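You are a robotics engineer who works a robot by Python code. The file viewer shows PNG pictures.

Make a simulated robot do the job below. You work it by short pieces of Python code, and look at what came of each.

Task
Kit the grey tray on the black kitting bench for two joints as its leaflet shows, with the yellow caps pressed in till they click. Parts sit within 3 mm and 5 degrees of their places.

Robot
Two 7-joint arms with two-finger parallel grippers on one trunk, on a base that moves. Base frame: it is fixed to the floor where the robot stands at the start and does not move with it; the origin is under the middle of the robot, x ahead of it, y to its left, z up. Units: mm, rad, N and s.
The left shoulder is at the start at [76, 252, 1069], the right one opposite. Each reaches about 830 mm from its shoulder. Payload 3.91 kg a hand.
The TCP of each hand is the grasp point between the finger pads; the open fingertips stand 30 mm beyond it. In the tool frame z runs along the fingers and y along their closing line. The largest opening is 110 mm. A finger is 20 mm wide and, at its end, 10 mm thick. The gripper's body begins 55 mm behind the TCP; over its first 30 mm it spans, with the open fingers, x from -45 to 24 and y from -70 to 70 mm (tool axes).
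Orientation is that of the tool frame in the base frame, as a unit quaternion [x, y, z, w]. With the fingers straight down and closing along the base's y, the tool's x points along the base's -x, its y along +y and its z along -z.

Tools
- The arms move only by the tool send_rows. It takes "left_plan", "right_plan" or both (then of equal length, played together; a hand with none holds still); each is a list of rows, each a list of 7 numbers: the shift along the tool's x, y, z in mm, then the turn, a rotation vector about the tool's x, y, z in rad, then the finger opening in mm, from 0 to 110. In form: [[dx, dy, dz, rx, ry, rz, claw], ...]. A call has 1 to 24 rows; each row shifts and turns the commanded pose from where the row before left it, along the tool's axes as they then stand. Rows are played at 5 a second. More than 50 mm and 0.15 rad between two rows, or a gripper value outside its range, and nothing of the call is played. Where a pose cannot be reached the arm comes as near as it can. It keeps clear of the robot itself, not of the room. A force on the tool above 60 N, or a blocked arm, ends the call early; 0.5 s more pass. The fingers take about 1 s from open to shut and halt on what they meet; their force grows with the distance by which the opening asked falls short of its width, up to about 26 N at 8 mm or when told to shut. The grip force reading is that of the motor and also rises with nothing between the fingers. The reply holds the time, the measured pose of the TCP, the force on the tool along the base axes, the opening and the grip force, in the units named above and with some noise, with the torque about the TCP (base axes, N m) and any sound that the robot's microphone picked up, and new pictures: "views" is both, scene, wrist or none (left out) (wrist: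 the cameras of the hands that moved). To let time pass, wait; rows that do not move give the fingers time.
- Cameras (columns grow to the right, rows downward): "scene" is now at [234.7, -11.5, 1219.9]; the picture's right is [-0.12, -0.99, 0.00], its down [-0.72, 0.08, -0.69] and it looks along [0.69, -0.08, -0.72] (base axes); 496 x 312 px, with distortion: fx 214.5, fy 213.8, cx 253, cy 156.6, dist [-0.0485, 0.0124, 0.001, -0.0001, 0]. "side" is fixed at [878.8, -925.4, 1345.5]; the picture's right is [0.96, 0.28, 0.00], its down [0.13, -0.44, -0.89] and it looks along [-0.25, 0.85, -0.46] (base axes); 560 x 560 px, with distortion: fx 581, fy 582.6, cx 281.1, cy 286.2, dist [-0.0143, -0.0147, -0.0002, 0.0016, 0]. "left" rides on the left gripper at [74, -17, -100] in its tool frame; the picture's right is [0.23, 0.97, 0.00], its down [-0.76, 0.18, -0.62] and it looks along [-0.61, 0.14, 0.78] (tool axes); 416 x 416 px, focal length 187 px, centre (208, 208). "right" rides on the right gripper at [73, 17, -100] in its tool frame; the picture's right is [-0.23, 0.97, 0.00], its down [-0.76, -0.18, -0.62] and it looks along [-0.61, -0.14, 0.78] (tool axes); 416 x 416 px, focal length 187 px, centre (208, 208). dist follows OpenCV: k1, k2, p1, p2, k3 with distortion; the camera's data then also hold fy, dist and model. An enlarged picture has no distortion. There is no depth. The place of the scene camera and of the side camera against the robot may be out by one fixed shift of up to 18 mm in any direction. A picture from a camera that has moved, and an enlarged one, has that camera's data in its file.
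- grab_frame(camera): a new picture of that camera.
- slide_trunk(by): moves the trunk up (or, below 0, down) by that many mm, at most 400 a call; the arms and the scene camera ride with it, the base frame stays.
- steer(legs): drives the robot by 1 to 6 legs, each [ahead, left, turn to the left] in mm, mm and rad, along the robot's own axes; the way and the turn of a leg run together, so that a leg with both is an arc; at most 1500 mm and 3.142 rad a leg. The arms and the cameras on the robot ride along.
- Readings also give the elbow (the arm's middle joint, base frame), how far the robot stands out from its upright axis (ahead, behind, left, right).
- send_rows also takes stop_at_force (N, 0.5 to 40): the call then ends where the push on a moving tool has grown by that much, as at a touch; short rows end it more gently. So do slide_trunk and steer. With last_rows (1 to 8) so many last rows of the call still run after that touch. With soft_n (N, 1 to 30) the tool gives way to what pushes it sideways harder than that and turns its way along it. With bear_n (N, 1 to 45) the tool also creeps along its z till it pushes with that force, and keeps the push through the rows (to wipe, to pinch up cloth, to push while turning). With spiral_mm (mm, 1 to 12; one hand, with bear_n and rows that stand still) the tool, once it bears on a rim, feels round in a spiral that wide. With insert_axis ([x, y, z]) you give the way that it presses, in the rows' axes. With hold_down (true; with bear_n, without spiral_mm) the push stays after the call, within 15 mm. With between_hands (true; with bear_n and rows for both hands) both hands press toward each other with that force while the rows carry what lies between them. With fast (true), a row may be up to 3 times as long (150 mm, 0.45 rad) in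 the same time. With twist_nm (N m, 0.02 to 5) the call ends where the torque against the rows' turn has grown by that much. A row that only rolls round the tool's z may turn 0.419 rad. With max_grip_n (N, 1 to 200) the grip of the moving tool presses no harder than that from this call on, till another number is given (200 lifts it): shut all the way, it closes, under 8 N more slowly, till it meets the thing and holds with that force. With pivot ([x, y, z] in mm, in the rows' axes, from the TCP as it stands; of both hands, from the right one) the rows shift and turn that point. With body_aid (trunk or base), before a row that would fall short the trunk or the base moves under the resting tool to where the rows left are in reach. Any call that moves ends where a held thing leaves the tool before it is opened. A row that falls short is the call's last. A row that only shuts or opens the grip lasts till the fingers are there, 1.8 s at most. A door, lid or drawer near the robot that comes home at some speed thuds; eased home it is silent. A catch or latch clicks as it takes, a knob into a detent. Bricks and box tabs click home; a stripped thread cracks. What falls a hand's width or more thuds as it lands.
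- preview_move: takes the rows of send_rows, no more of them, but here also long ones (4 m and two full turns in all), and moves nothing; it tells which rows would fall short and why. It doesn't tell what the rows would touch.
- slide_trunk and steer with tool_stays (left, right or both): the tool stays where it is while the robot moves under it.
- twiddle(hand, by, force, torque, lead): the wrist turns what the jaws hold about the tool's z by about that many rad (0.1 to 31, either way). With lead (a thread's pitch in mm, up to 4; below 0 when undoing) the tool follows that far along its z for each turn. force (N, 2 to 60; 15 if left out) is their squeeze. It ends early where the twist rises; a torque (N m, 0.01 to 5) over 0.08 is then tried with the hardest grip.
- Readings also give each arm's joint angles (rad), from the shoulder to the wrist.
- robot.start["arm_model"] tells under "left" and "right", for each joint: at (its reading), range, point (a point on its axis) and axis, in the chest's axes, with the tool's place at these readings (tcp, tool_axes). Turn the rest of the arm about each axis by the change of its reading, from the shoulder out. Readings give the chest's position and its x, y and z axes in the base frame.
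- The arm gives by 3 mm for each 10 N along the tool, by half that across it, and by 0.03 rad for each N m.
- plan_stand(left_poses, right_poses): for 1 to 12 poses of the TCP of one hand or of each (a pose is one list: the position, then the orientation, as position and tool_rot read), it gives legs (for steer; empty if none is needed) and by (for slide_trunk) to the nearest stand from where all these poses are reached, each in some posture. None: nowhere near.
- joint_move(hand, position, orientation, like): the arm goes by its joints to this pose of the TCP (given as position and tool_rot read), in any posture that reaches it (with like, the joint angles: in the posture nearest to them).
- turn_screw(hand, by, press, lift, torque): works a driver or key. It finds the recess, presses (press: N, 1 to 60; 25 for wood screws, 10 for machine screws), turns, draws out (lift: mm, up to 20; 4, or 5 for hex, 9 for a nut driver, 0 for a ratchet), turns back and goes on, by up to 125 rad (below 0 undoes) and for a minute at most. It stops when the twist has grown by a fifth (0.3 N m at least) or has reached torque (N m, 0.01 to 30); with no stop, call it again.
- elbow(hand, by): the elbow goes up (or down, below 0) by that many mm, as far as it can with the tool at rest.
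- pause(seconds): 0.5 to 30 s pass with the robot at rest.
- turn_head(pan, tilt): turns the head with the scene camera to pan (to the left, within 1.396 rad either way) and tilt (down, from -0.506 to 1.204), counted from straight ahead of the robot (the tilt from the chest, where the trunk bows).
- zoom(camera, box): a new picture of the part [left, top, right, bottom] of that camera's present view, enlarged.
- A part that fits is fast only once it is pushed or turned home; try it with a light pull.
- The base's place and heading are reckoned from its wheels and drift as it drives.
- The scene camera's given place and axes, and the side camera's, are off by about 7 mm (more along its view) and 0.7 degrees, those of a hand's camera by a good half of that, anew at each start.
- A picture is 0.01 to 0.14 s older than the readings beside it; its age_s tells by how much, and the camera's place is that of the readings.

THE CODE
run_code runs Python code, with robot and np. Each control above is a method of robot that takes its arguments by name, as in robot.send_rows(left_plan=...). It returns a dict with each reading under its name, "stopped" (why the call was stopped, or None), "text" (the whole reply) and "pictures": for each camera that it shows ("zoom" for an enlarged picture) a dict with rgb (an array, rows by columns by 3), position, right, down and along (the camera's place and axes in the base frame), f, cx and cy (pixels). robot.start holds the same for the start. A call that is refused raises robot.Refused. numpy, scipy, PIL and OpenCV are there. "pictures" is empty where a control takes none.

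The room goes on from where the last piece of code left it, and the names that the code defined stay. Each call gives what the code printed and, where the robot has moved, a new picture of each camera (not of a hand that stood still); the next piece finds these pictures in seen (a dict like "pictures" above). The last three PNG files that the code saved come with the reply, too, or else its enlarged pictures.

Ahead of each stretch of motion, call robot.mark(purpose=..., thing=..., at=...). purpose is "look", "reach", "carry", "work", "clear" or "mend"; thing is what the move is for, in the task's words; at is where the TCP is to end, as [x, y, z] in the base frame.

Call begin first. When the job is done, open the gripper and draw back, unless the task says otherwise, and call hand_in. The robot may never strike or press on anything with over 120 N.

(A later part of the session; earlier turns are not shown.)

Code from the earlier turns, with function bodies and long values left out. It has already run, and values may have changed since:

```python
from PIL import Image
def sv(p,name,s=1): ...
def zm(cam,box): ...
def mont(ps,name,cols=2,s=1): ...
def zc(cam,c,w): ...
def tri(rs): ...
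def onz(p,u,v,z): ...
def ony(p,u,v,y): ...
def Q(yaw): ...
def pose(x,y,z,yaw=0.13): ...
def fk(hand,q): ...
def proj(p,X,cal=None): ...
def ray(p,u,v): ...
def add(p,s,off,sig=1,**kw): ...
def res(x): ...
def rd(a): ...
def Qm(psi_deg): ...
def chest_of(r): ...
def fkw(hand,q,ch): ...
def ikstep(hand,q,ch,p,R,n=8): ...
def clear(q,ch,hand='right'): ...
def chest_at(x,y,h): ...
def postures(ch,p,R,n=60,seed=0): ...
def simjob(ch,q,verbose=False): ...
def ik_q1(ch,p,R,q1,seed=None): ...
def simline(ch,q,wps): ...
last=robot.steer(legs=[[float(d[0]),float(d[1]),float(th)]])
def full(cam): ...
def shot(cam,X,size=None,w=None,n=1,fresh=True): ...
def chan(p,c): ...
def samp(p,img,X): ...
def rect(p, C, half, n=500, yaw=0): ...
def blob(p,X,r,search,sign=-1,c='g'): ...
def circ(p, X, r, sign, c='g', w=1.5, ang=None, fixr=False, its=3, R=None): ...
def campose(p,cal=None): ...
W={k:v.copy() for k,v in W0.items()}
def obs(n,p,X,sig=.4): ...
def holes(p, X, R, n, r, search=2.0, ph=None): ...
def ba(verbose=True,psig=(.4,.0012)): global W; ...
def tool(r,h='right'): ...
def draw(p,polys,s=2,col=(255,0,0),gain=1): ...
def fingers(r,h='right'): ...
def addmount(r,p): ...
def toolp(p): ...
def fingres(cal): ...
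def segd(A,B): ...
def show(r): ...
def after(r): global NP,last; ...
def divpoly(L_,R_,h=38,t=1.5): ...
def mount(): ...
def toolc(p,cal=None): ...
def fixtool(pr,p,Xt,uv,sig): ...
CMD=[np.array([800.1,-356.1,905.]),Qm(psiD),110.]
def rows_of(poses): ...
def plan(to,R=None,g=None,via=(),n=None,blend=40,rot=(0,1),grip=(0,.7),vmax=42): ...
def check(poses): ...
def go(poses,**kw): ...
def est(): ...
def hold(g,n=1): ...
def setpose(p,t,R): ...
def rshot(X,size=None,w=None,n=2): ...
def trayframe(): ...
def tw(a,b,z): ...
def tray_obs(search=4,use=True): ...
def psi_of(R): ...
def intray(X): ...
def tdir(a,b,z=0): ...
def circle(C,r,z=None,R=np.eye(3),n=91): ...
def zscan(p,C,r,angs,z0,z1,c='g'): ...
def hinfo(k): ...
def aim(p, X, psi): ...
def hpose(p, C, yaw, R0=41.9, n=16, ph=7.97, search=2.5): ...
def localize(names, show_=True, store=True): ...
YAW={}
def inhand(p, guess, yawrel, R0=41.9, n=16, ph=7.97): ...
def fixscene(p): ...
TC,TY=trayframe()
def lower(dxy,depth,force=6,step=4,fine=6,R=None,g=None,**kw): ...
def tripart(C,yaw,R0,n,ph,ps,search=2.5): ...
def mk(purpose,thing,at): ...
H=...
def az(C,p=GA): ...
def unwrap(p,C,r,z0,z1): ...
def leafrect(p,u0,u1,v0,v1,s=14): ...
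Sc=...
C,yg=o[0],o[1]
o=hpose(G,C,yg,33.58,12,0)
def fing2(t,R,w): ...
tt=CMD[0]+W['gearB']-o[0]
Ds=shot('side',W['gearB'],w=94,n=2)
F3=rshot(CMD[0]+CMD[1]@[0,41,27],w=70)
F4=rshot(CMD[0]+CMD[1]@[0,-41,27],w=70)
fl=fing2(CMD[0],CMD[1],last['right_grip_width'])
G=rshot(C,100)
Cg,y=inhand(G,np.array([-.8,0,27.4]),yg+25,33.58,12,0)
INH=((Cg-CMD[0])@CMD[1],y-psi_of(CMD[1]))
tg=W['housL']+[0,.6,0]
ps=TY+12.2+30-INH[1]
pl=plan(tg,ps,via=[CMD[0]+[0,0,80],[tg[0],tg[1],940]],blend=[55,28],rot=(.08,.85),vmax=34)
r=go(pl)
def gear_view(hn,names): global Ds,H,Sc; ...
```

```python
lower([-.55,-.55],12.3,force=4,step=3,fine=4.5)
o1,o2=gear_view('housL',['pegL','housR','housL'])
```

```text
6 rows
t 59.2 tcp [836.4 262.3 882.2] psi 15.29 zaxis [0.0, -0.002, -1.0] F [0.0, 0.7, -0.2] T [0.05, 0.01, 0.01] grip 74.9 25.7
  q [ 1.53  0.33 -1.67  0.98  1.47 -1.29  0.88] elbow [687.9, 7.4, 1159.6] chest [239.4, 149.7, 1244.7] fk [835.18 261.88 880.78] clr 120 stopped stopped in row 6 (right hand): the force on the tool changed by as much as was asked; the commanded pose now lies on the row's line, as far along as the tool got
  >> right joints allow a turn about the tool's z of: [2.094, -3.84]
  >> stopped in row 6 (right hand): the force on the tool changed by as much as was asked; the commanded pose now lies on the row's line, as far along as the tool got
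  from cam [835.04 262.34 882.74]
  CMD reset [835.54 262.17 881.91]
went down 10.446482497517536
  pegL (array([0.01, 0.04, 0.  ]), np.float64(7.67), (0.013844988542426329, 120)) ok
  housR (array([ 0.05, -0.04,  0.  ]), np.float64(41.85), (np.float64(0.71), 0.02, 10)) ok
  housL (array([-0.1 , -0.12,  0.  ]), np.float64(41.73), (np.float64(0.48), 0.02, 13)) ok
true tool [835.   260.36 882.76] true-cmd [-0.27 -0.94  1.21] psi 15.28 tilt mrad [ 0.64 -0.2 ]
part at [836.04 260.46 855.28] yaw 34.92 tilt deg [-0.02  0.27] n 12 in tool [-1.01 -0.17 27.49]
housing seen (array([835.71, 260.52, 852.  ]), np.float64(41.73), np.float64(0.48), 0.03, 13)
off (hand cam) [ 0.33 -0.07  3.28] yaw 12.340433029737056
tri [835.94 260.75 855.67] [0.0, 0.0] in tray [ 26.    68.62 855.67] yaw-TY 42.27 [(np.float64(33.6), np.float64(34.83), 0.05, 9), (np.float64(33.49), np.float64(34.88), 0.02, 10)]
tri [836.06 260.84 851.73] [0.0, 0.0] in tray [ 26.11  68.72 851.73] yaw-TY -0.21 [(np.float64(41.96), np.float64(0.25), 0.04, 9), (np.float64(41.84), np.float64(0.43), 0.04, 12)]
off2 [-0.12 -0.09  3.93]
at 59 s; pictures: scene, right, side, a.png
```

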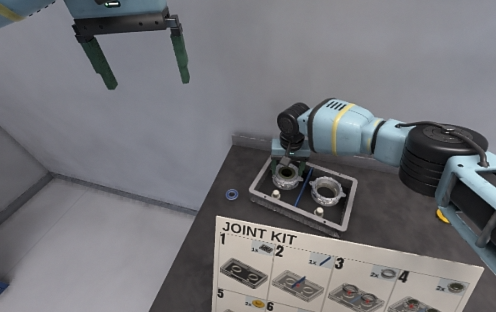

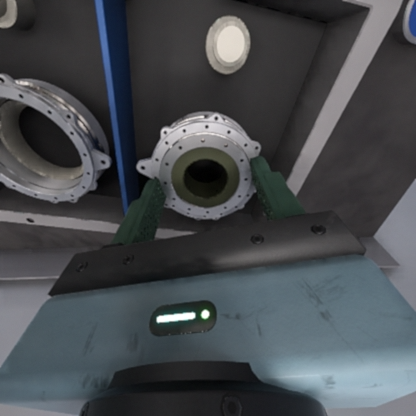

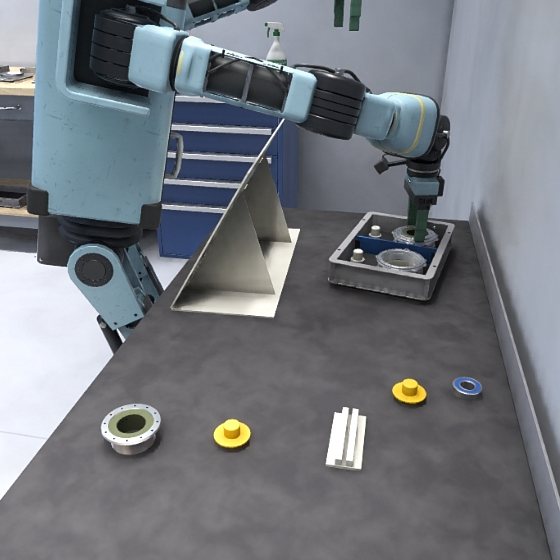

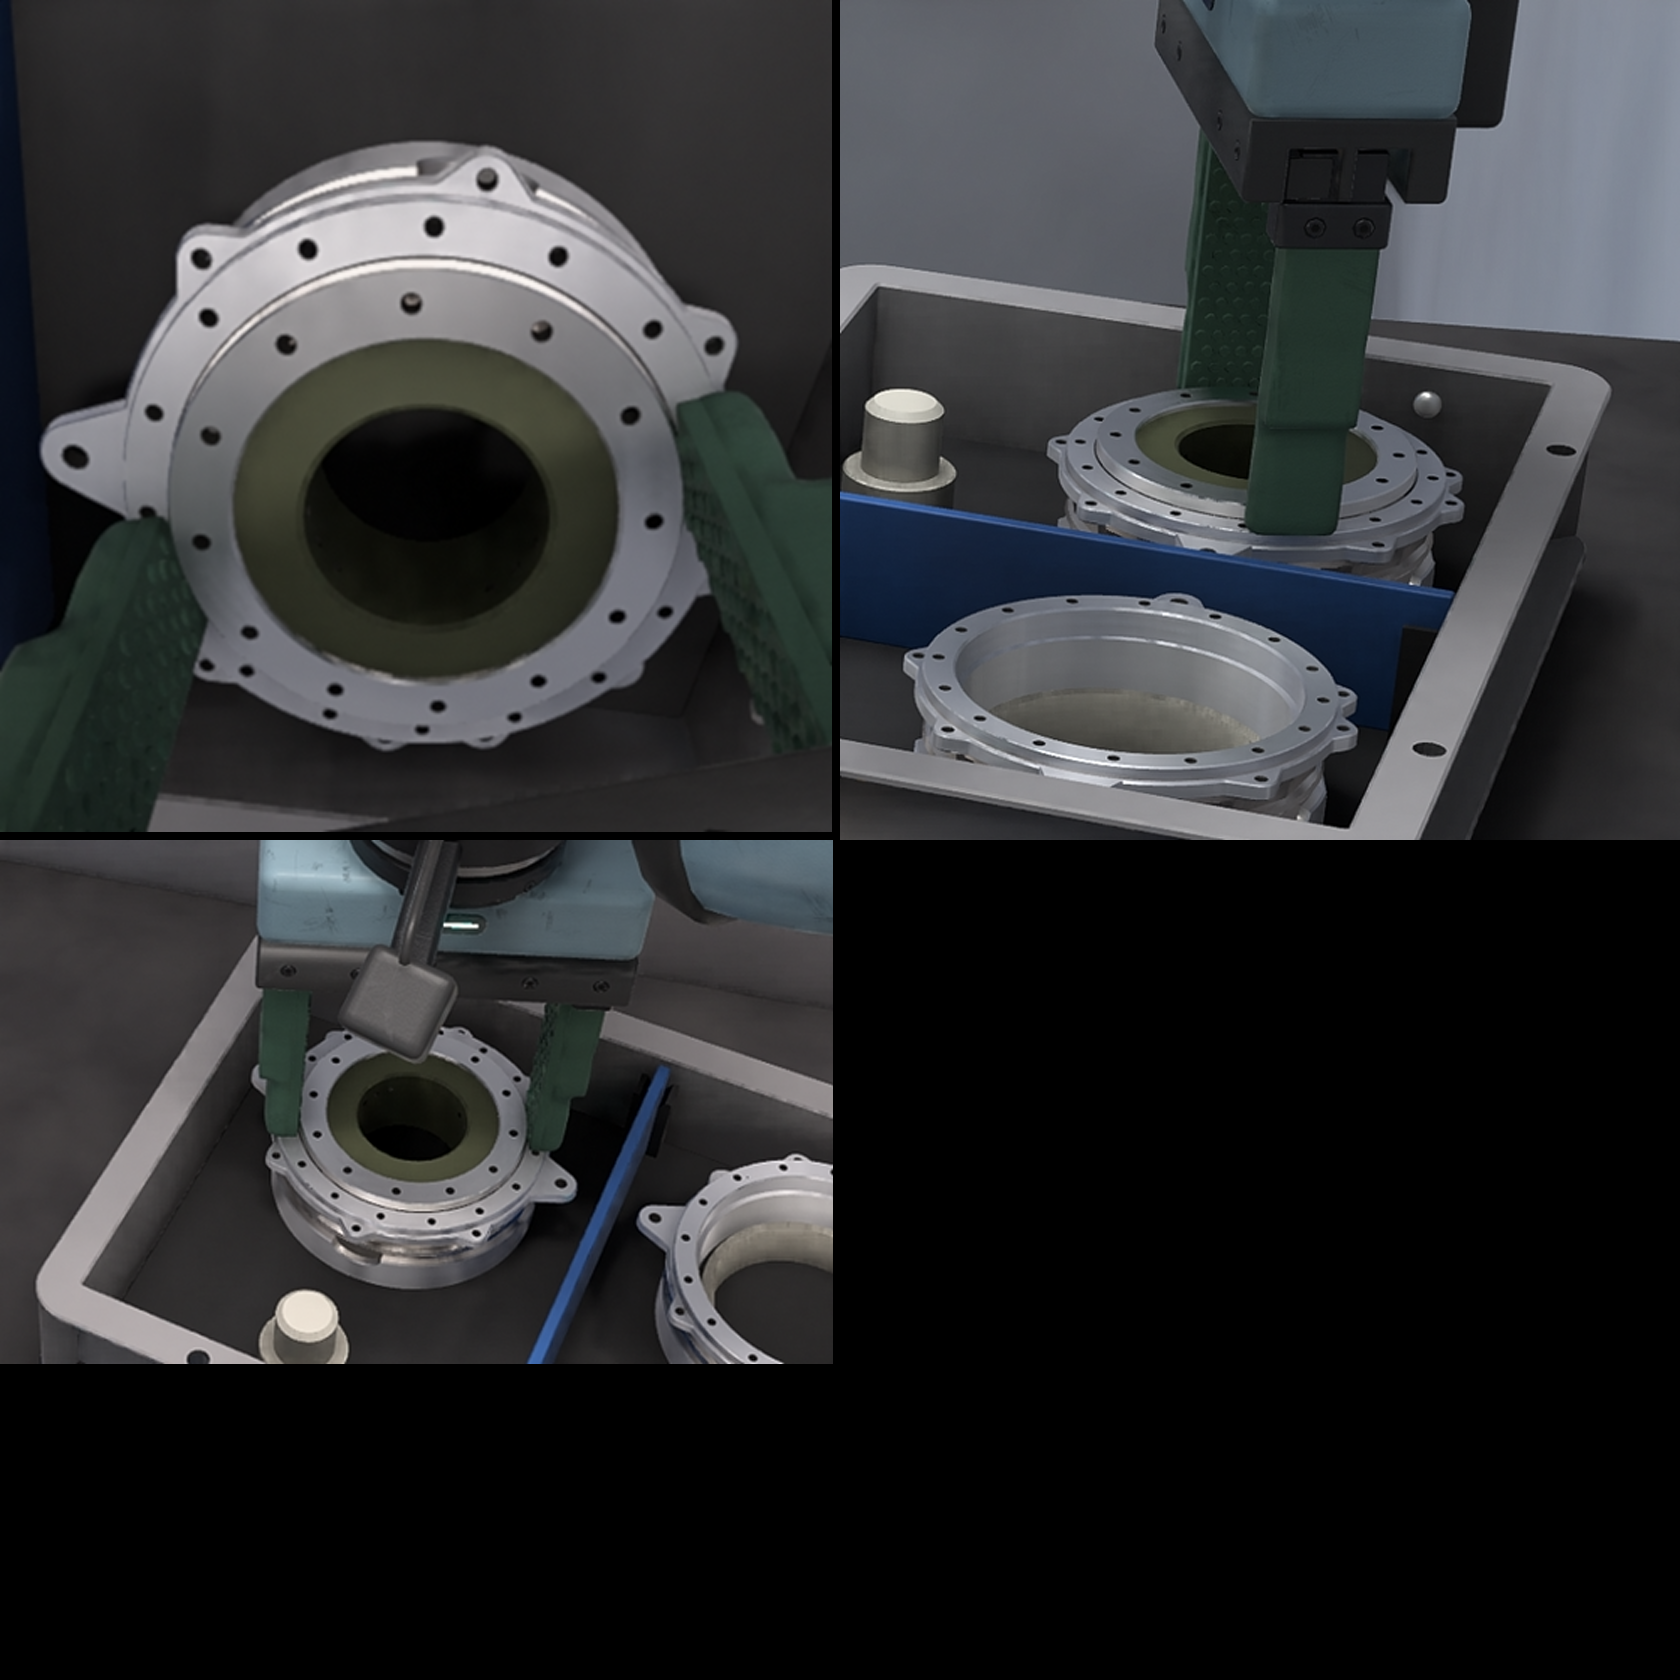

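```python
mk('clear','first green insert',CMD[0])
go(hold(80))
INH0=INH;INH=(INH[0]+[0,0,6.5],INH[1])
o1,o2=gear_view('housL',['pegL','housR','housL'])
```

```text
t 59.8 tcp [836.3 259.8 881.8] psi 15.29 zaxis [0.0, -0.002, -1.0] F [-0.4, 0.0, 1.5] T [0.06, 0.0, -0.01] grip 80.1 0.1
  q [ 1.53  0.33 -1.67  0.98  1.47 -1.29  0.88] elbow [688.6, 5.8, 1158.8] chest [239.4, 149.5, 1244.8] fk [835.89 259.69 880.93] clr 120 stopped None
  >> right_mean force: [-0.31, 0.71, 0.55]
  >> right joints allow a turn about the tool's z of: [2.094, -3.84]
  from cam [836.28 259.56 881.39]
  pegL (array([0.01, 0.05, 0.  ]), np.float64(7.67), (0.013476767394344336, 120)) ok
  housR (array([ 0.03, -0.08,  0.  ]), np.float64(41.88), (np.float64(0.7), 0.03, 10)) ok
  housL (array([-0.11, -0.14,  0.  ]), np.float64(41.74), (np.float64(0.47), 0.02, 14)) ok
true tool [835.33 259.13 882.8 ] true-cmd [ 0.06 -2.17  1.25] psi 15.28 tilt mrad [ 0.96 -0.72]
part at [835.9  260.69 848.35] yaw 34.74 tilt deg [-0.16  0.1 ] n 11 in tool [-0.93  1.38 34.46]
housing seen (array([835.7 , 260.54, 852.  ]), np.float64(41.74), np.float64(0.49), 0.02, 14)
off (hand cam) [ 0.2   0.14 -3.65] yaw 12.154330760717897
tri [835.86 261.02 848.83] [0.1, 0.1] in tray [ 25.89  68.87 848.83] yaw-TY 42.06 [(np.float64(33.57), np.float64(34.57), 0.03, 9), (np.float64(33.49), np.float64(34.72), 0.03, 11)]
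tri [836.06 260.92 851.83] [0.1, 0.1] in tray [ 26.1   68.79 851.83] yaw-TY -0.21 [(np.float64(41.96), np.float64(0.26), 0.05, 12), (np.float64(41.82), np.float64(0.43), 0.03, 12)]
off2 [-0.2   0.11 -3.  ]
at 60 s; pictures: scene, right, side, a.png
```

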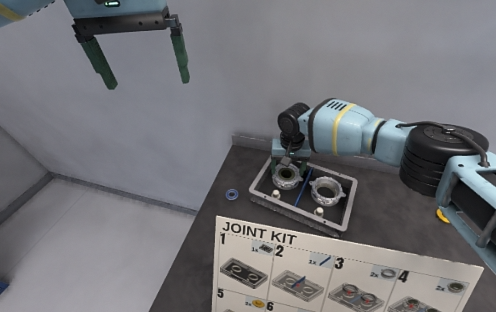

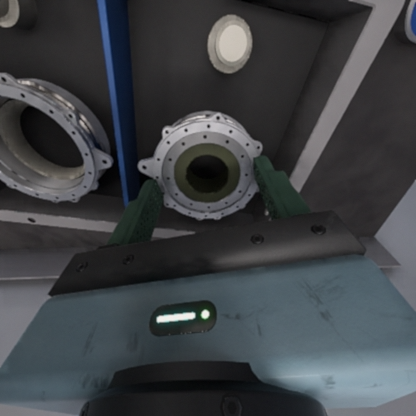

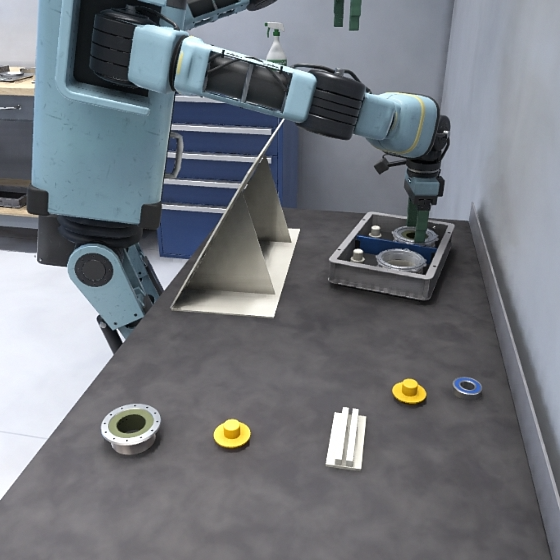

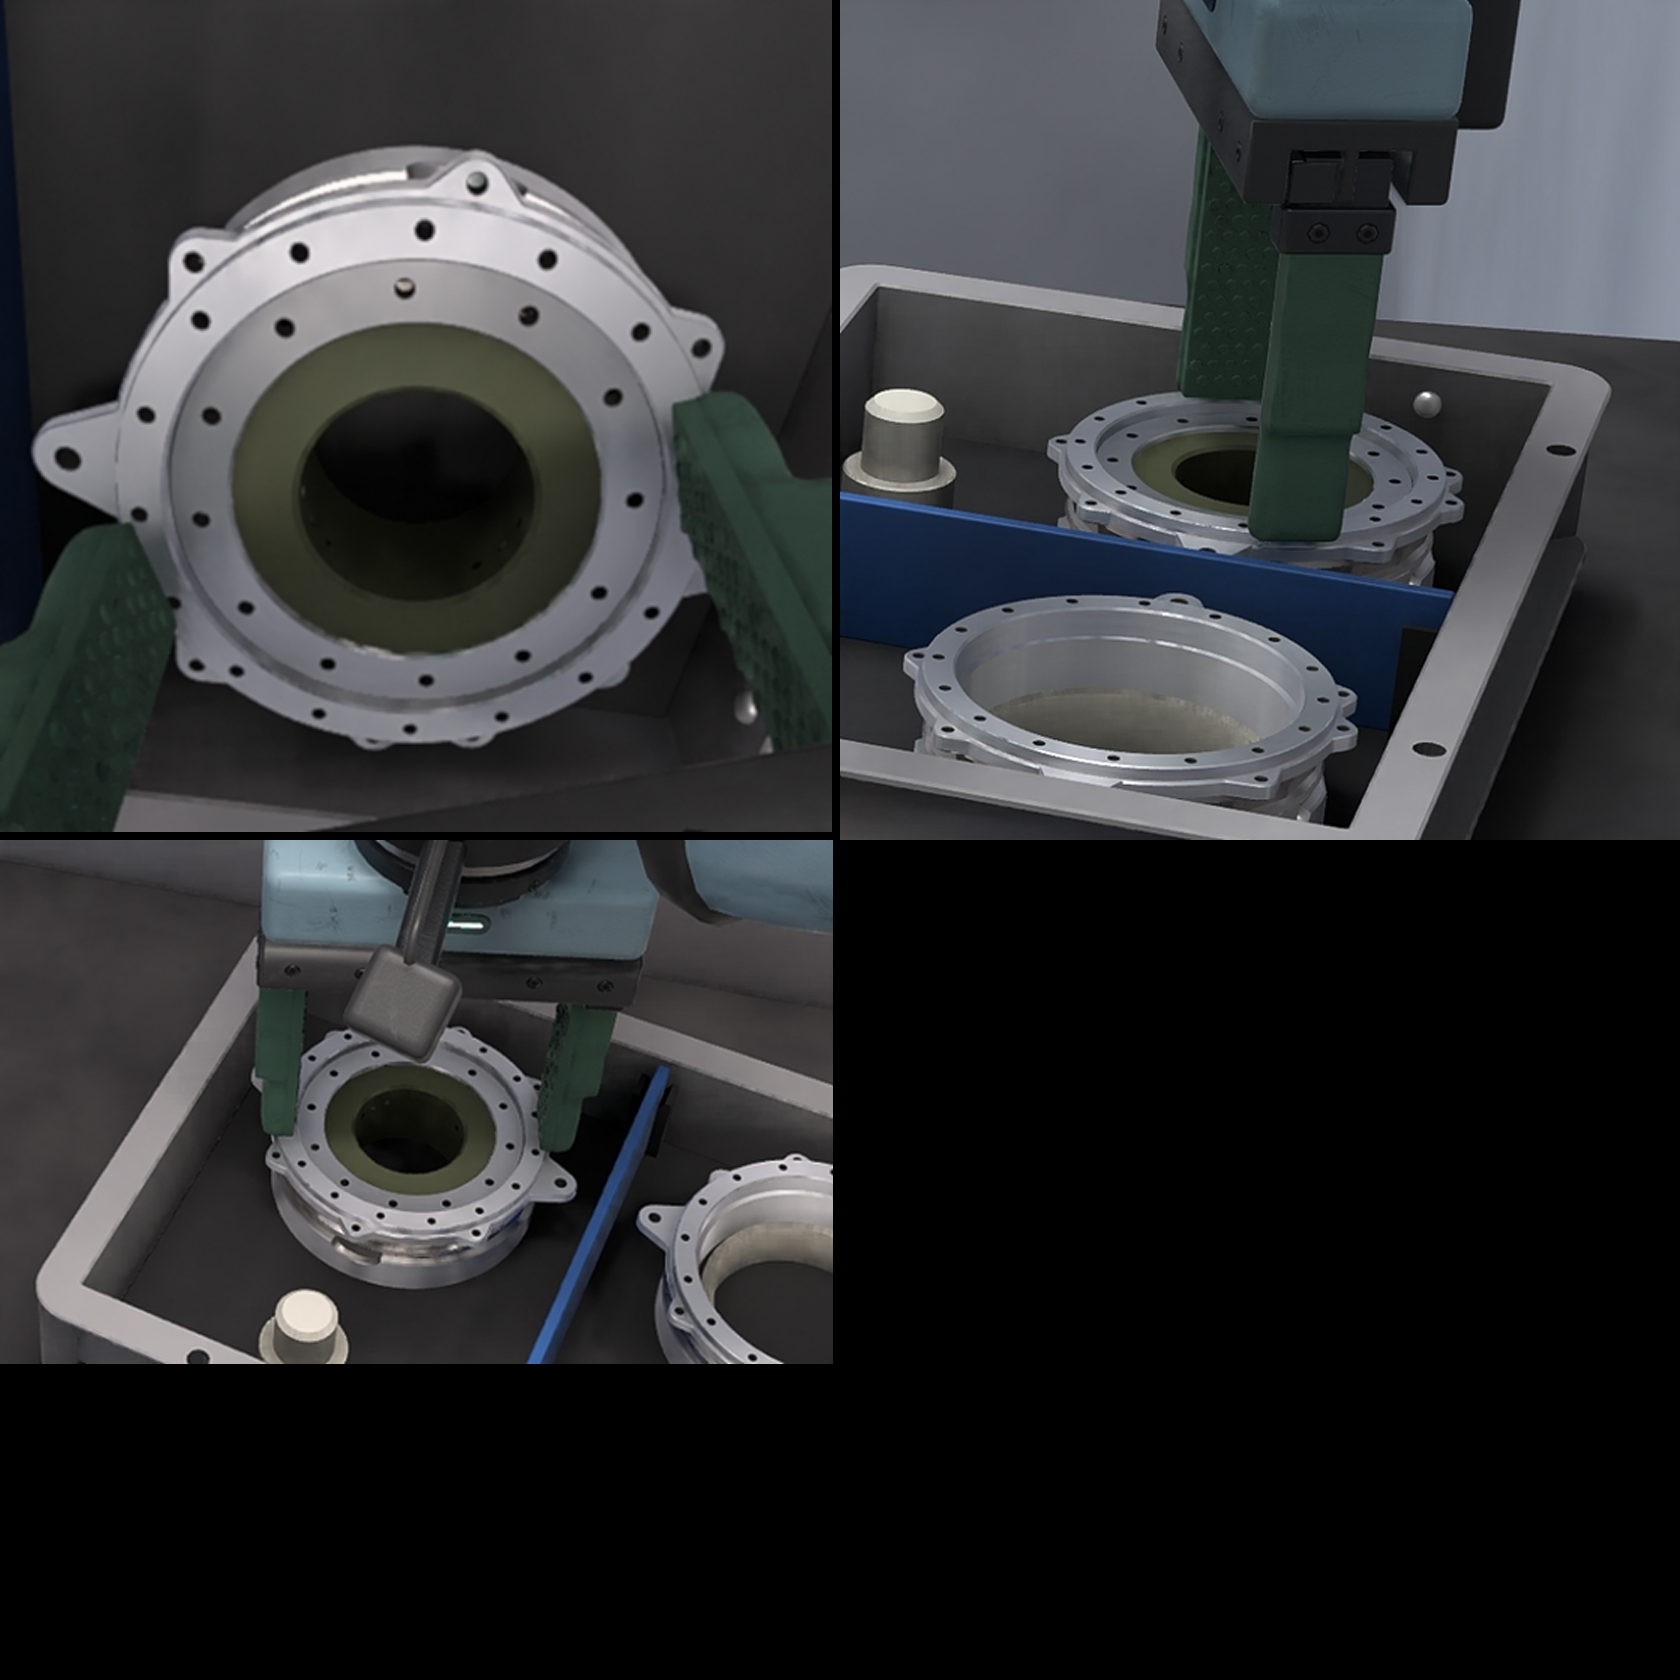

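```python
g=W['gearA']
pl=plan([g[0],g[1],878],-5,88,via=[CMD[0]+[0,0,45],[720,-235,915]],blend=[30,130],rot=(.1,.95),grip=(.2,.8),vmax=46)
if 'every row' in check(pl):
    mk('reach','second green insert',[g[0],g[1],855])
    go(pl)
    G=rshot(g,100);o=hpose(G,g,-10.4,33.58,12,0);print(o,o[0]-g)
    Image.fromarray(draw(G,[])).save('a.png')
```

```text
21 rows; arm clr 125 hand clr 172 err 0.1 [ 1.46  2.3  -2.11  1.86  1.58 -0.76  0.05] every row is in reach
t 64.4 tcp [ 525.6 -429.7  878.5] psi -4.93 zaxis [-0.006, 0.004, -1.0] F [0.0, 0.0, -0.1] T [-0.04, 0.0, -0.01] grip 89.0 0.1
  q [ 1.46  2.29 -2.11  1.85  1.59 -0.76  0.04] elbow [317.9, -393.6, 1290.8] chest [239.5, 149.7, 1244.7] fk [ 526.35 -429.71  877.05] clr 268 stopped None
  >> right joints allow a turn about the tool's z of: [2.967, -2.967]
  from cam [ 525.72 -430.29  877.27]
(array([ 527.31, -430.59,  827.75]), np.float64(-10.45), 0.03, 11) [ 0.87 -0.77 -0.62]
at 64 s; pictures: scene, right, side, a.png
```

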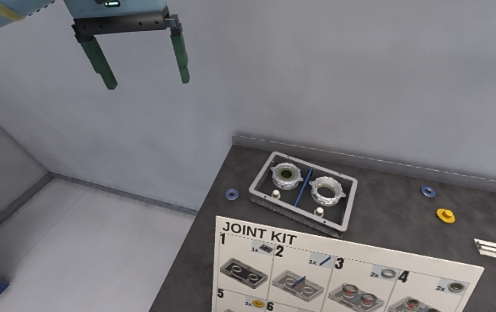

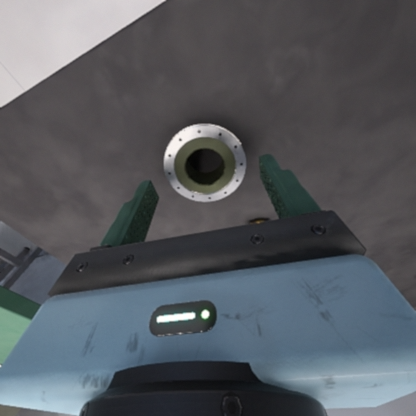

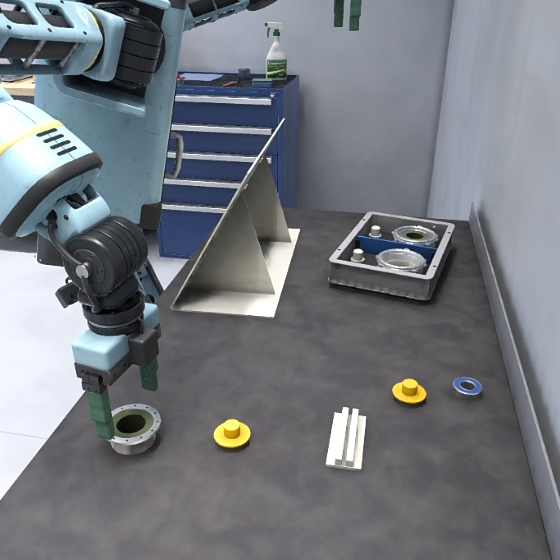

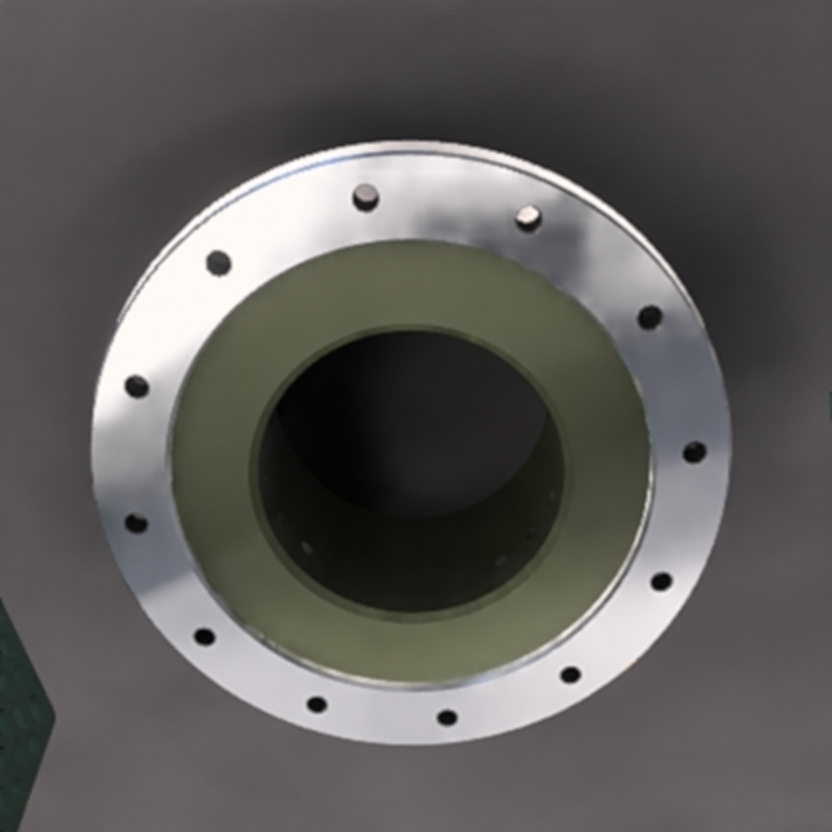

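```python
C,yg=o[0],o[1]
go(plan(C+[0,0,27.4],None,83))
G=rshot(C,100);o=hpose(G,C,yg,33.58,12,0);it=(o[0]-CMD[0])@CMD[1];print(o,'in tool',it)
if 26.9<it[2]<28.0:
    r=go(hold(0))
    G=rshot(C,100);Cg,y=inhand(G,it*[1,0,1],yg+5,33.58,12,0)
    INH=((Cg-CMD[0])@CMD[1],y-psi_of(CMD[1]));print(INH)
    ps=TY+12.2-INH[1];print(ps)
    tg=W['housR']-Qm(ps)@(INH[0]*[1,1,0]+[.45,0,0])+[0,1.2,0];tg[2]=892
    pl=plan(tg,ps,via=[CMD[0]+[0,0,62],[735,-235,930],[tg[0],tg[1],940]],blend=[40,130,28],rot=(.08,.85),vmax=38)
    check(pl);print([p[0].round().tolist() for p in pl])
Image.fromarray(draw(G,[])).save('a.png')
```

```text
t 65.5 tcp [ 526.5 -431.4  856.1] psi -4.93 zaxis [-0.006, 0.002, -1.0] F [-0.5, -0.6, -1.2] T [0.01, 0.01, 0.0] grip 82.7 0.1
  q [ 1.49  2.24 -2.19  1.81  1.58 -0.71  0.05] elbow [329.8, -396.7, 1278.5] chest [239.3, 149.7, 1244.7] fk [ 527.26 -431.22  854.5 ] clr 268 stopped None
  >> right joints allow a turn about the tool's z of: [2.967, -2.967]
  from cam [ 527.21 -430.35  855.05]
(array([ 527.71, -430.24,  826.94]), np.float64(-10.49), 0.02, 11) in tool [-0.37  0.38 28.22]
at 65 s; pictures: scene, right, side, a.png
```

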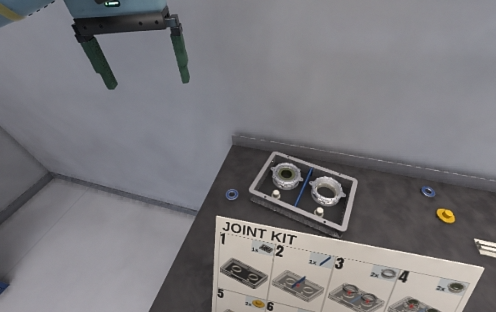

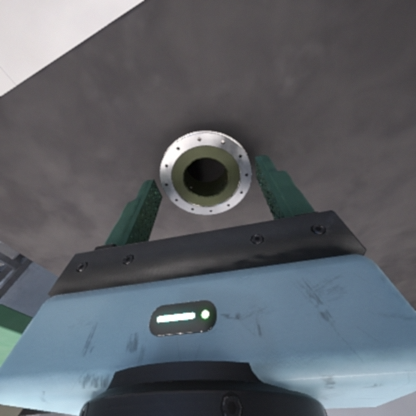

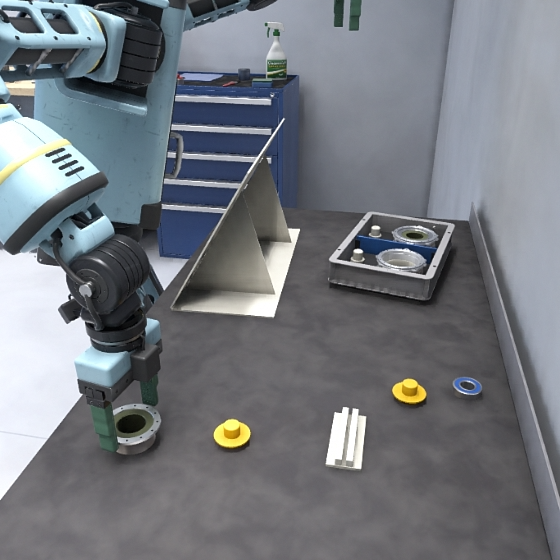

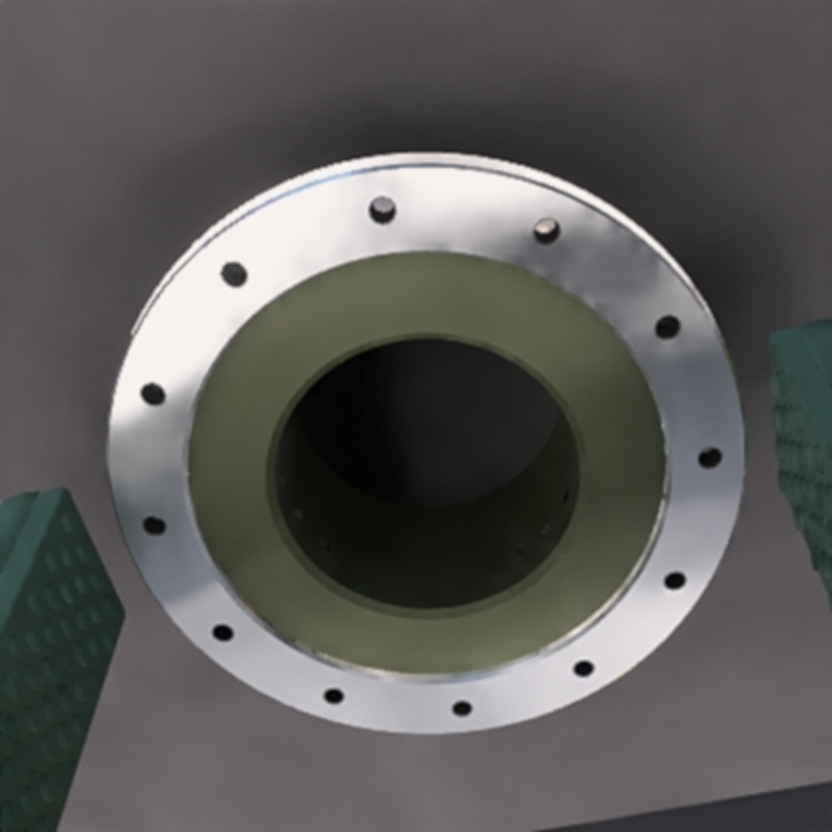

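```python
r=go(hold(0))
G=rshot(C,100);Cg,y=inhand(G,it*[1,0,1],yg+5,33.58,12,0)
INH=((Cg-CMD[0])@CMD[1],y-psi_of(CMD[1]));print(INH)
ps=TY+12.2-INH[1];print(ps)
tg=W['housR']-Qm(ps)@(INH[0]*[1,1,0]+[.45,0,0])+[0,1.2,0];tg[2]=892
pl=plan(tg,ps,via=[CMD[0]+[0,0,62],[735,-235,930],[tg[0],tg[1],940]],blend=[40,130,28],rot=(.08,.85),vmax=40)
check(pl);print([p[0].round().tolist() for p in pl])
```

```text
t 66.4 tcp [ 526.7 -431.2  856. ] psi -4.93 zaxis [-0.004, -0.004, -1.0] F [-0.1, -0.8, -0.1] T [-0.07, 0.0, -0.03] grip 75.3 25.6
  q [ 1.48  2.24 -2.19  1.81  1.56 -0.7   0.07] elbow [331.6, -396.9, 1280.9] chest [239.5, 149.7, 1244.7] fk [ 527.25 -431.09  854.31] clr 268 stopped None
  >> right_mean force: [0.06, 0.2, 0.19]
  >> right joints allow a turn about the tool's z of: [2.967, -2.967]
  from cam [ 526.95 -431.83  854.18]
part at [ 527.32 -430.77  827.63] yaw -10.55 tilt deg [ 0.13 -0.01] n 10 in tool [-0.02 -0.18 27.52]
(array([-0.02, -0.18, 27.52]), np.float64(-5.549215235957301))
10.331632567458595
21 rows; arm clr 123 hand clr 186 err 0.1 [ 1.46  0.77 -1.56  1.48  1.35 -1.34  1.03] every row is in reach
[[527.0, -431.0, 866.0], [528.0, -430.0, 891.0], [548.0, -411.0, 917.0], [576.0, -384.0, 920.0], [605.0, -357.0, 922.0], [634.0, -331.0, 924.0], [661.0, -303.0, 925.0], [687.0, -273.0, 927.0], [709.0, -241.0, 929.0], [729.0, -207.0, 930.0], [745.0, -171.0, 932.0], [758.0, -133.0, 933.0], [767.0, -95.0, 934.0], [776.0, -57.0, 935.0], [785.0, -19.0, 936.0], [794.0, 20.0, 937.0], [803.0, 58.0, 938.0], [812.0, 96.0, 939.0], [818.0, 125.0, 922.0], [819.0, 126.0, 900.0], [819.0, 126.0, 892.0]]
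at 66 s; pictures: scene, right, side, 445_zoom.png, 446_zoom.png
```

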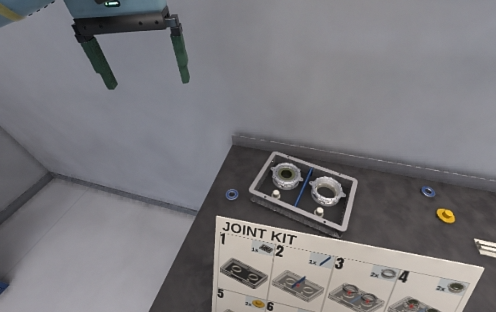

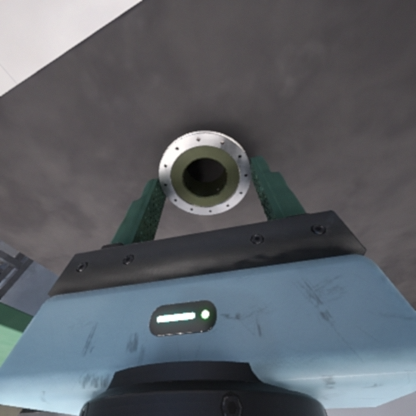

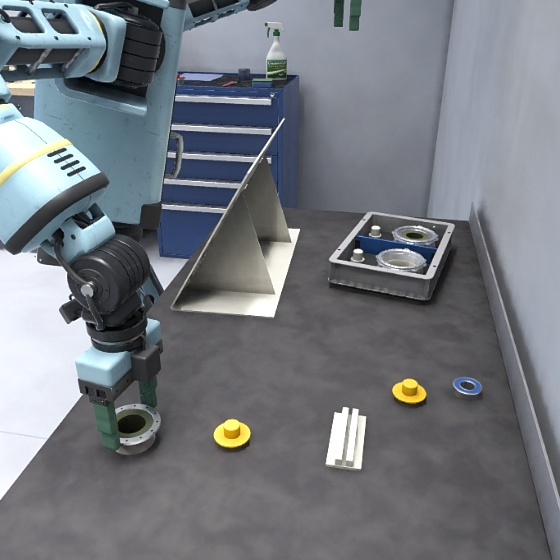

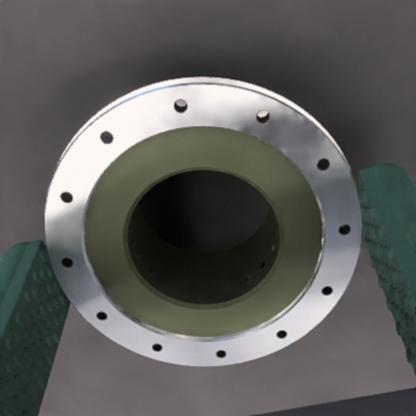

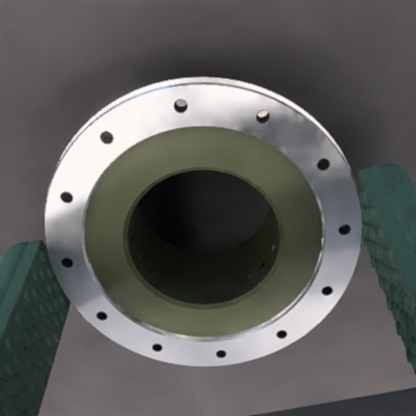

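```python
mk('carry','second green insert',[tg[0],tg[1],881])
r=go(pl)
if not r['stopped']: o1,o2=gear_view('housR',['pegR','housR','housL'])
```

```text
t 71.0 tcp [819.8 126.1 891.5] psi 10.33 zaxis [0.001, 0.006, -1.0] F [0.2, -0.5, -2.6] T [-0.03, -0.01, 0.0] grip 75.3 25.9
  q [ 1.47  0.77 -1.58  1.49  1.36 -1.32  1.03] elbow [683.2, -142.2, 1164.7] chest [238.8, 149.5, 1246.2] fk [818.48 125.89 892.33] clr 127 stopped None
  >> right joints allow a turn about the tool's z of: [1.92, -4.014]
  from cam [818.44 126.78 893.38]
  pegR (array([0. , 0.1, 0. ]), np.float64(7.71), (0.013779040244029428, 120)) ok
  housR (array([ 0.22, -0.21,  0.  ]), np.float64(41.97), (np.float64(0.77), 0.02, 9)) ok
  housL (array([-0.32, -0.2 ,  0.  ]), np.float64(41.76), (np.float64(0.54), 0.06, 14)) ok
true tool [818.25 125.16 893.8 ] true-cmd [-0.46 -1.32  1.8 ] psi 10.37 tilt mrad [1.37 5.03]
part at [818.37 125.18 866.29] yaw 4.82 tilt deg [ 0.47 -0.03] n 10 in tool [-0.06 -0.14 27.5 ]
housing seen (array([818.57, 124.81, 852.  ]), np.float64(41.99), np.float64(0.77), 0.02, 9)
off (hand cam) [-0.2   0.37 14.29] yaw 12.242445690947914
tri [818.4  125.91 865.87] [0.3, 0.3] in tray [ 26.02 -67.37 865.87] yaw-TY 12.04 [(np.float64(33.66), np.float64(4.86), 0.12, 9), (np.float64(33.53), np.float64(4.38), 0.07, 11)]
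tri [818.63 125.69 851.78] [0.3, 0.3] in tray [ 26.28 -67.55 851.78] yaw-TY 0.03 [(np.float64(41.93), np.float64(0.48), 0.04, 10), (np.float64(41.9), np.float64(0.68), 0.03, 10)]
off2 [-0.23  0.22 14.09]
at 71 s; pictures: scene, right, side, a.png
```

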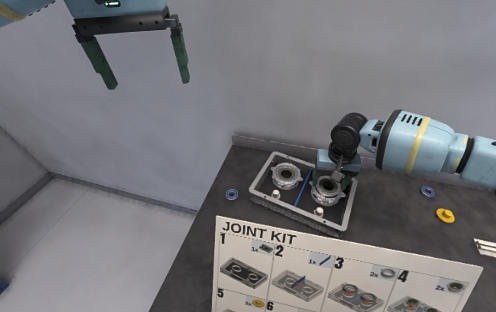

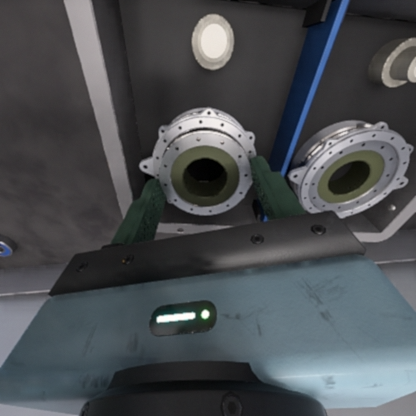

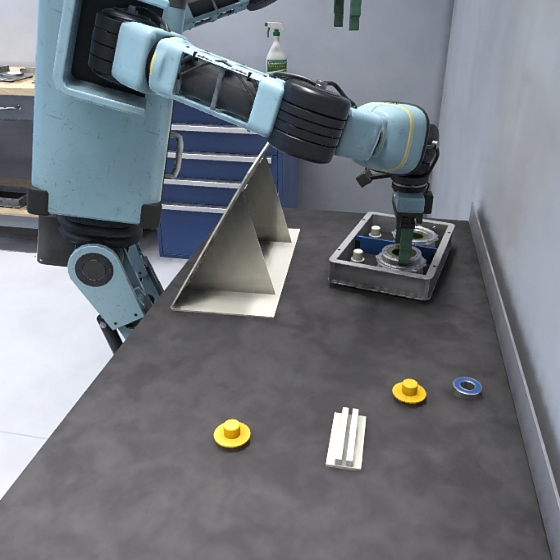

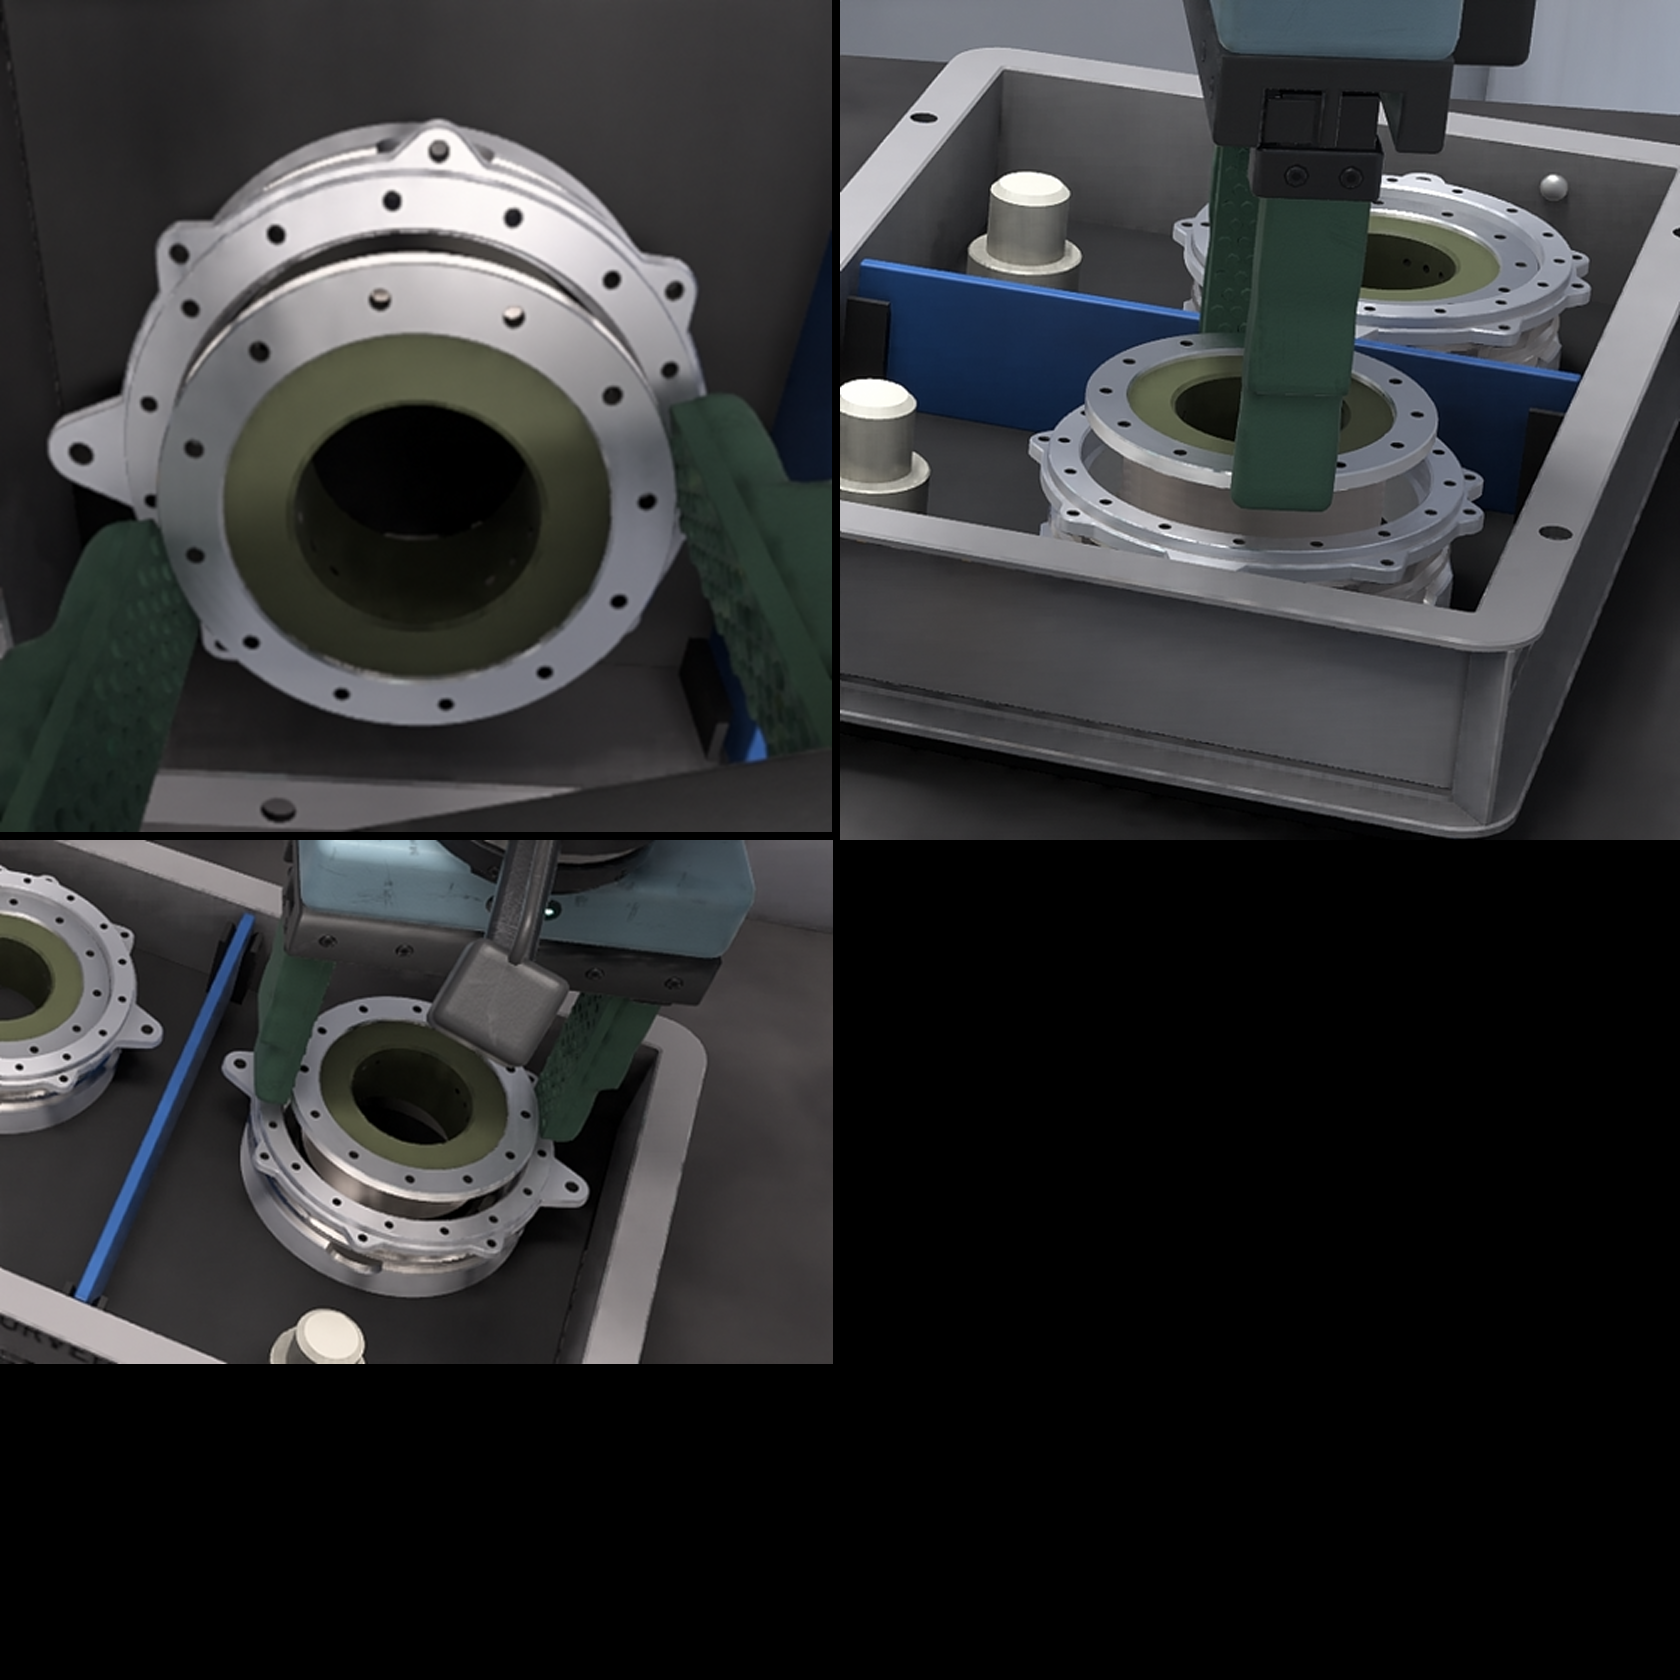

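```python
lower([.25,-.3],12.5,force=4,step=3,fine=4.5)
o1,o2=gear_view('housR',['pegR','housR','housL'])
```

```text
6 rows
t 73.0 tcp [819.5 124.9 882.1] psi 10.21 zaxis [0.004, 0.0, -1.0] F [0.3, -0.2, -2.0] T [0.0, -0.01, -0.02] grip 75.3 26.0
  q [ 1.46  0.76 -1.59  1.47  1.35 -1.31  1.03] elbow [687.6, -139.7, 1159.9] chest [238.8, 149.2, 1246.1] fk [818.54 125.12 882.59] clr 123 stopped stopped in row 6 (right hand): the force on the tool changed by as much as was asked; the commanded pose now lies on the row's line, as far along as the tool got
  >> right joints allow a turn about the tool's z of: [1.92, -4.014]
  >> stopped in row 6 (right hand): the force on the tool changed by as much as was asked; the commanded pose now lies on the row's line, as far along as the tool got
  from cam [819.1  125.63 882.45]
  CMD reset [819.05 125.22 882.38]
went down 9.881243603296639
  pegR (array([0.02, 0.08, 0.  ]), np.float64(7.71), (0.013317431623942166, 120)) ok
  housR (array([ 0.09, -0.21,  0.  ]), np.float64(41.86), (np.float64(0.73), 0.03, 12)) ok
  housL (array([-0.18, -0.1 ,  0.  ]), np.float64(41.78), (np.float64(0.5), 0.08, 12)) ok
true tool [818.27 124.88 883.46] true-cmd [-0.68 -1.3   1.34] psi 10.38 tilt mrad [0.53 1.76]
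part at [818.35 124.8  855.99] yaw 4.82 tilt deg [0.23 0.23] n 10 in tool [-0.04 -0.14 27.47]
housing seen (array([818.4 , 124.82, 852.  ]), np.float64(41.86), np.float64(0.74), 0.03, 12)
off (hand cam) [-0.05 -0.02  3.99] yaw 12.240975257336355
tri [818.33 125.38 855.9 ] [0.2, 0.2] in tray [ 26.01 -67.9  855.9 ] yaw-TY 12.08 [(np.float64(33.68), np.float64(4.75), 0.1, 9), (np.float64(33.52), np.float64(4.58), 0.01, 10)]
tri [818.49 125.4  851.85] [0.2, 0.2] in tray [ 26.17 -67.86 851.85] yaw-TY -0.05 [(np.float64(41.94), np.float64(0.41), 0.03, 9), (np.float64(41.85), np.float64(0.6), 0.01, 10)]
off2 [-0.16 -0.01  4.05]
at 73 s; pictures: scene, right, side, a.png
```

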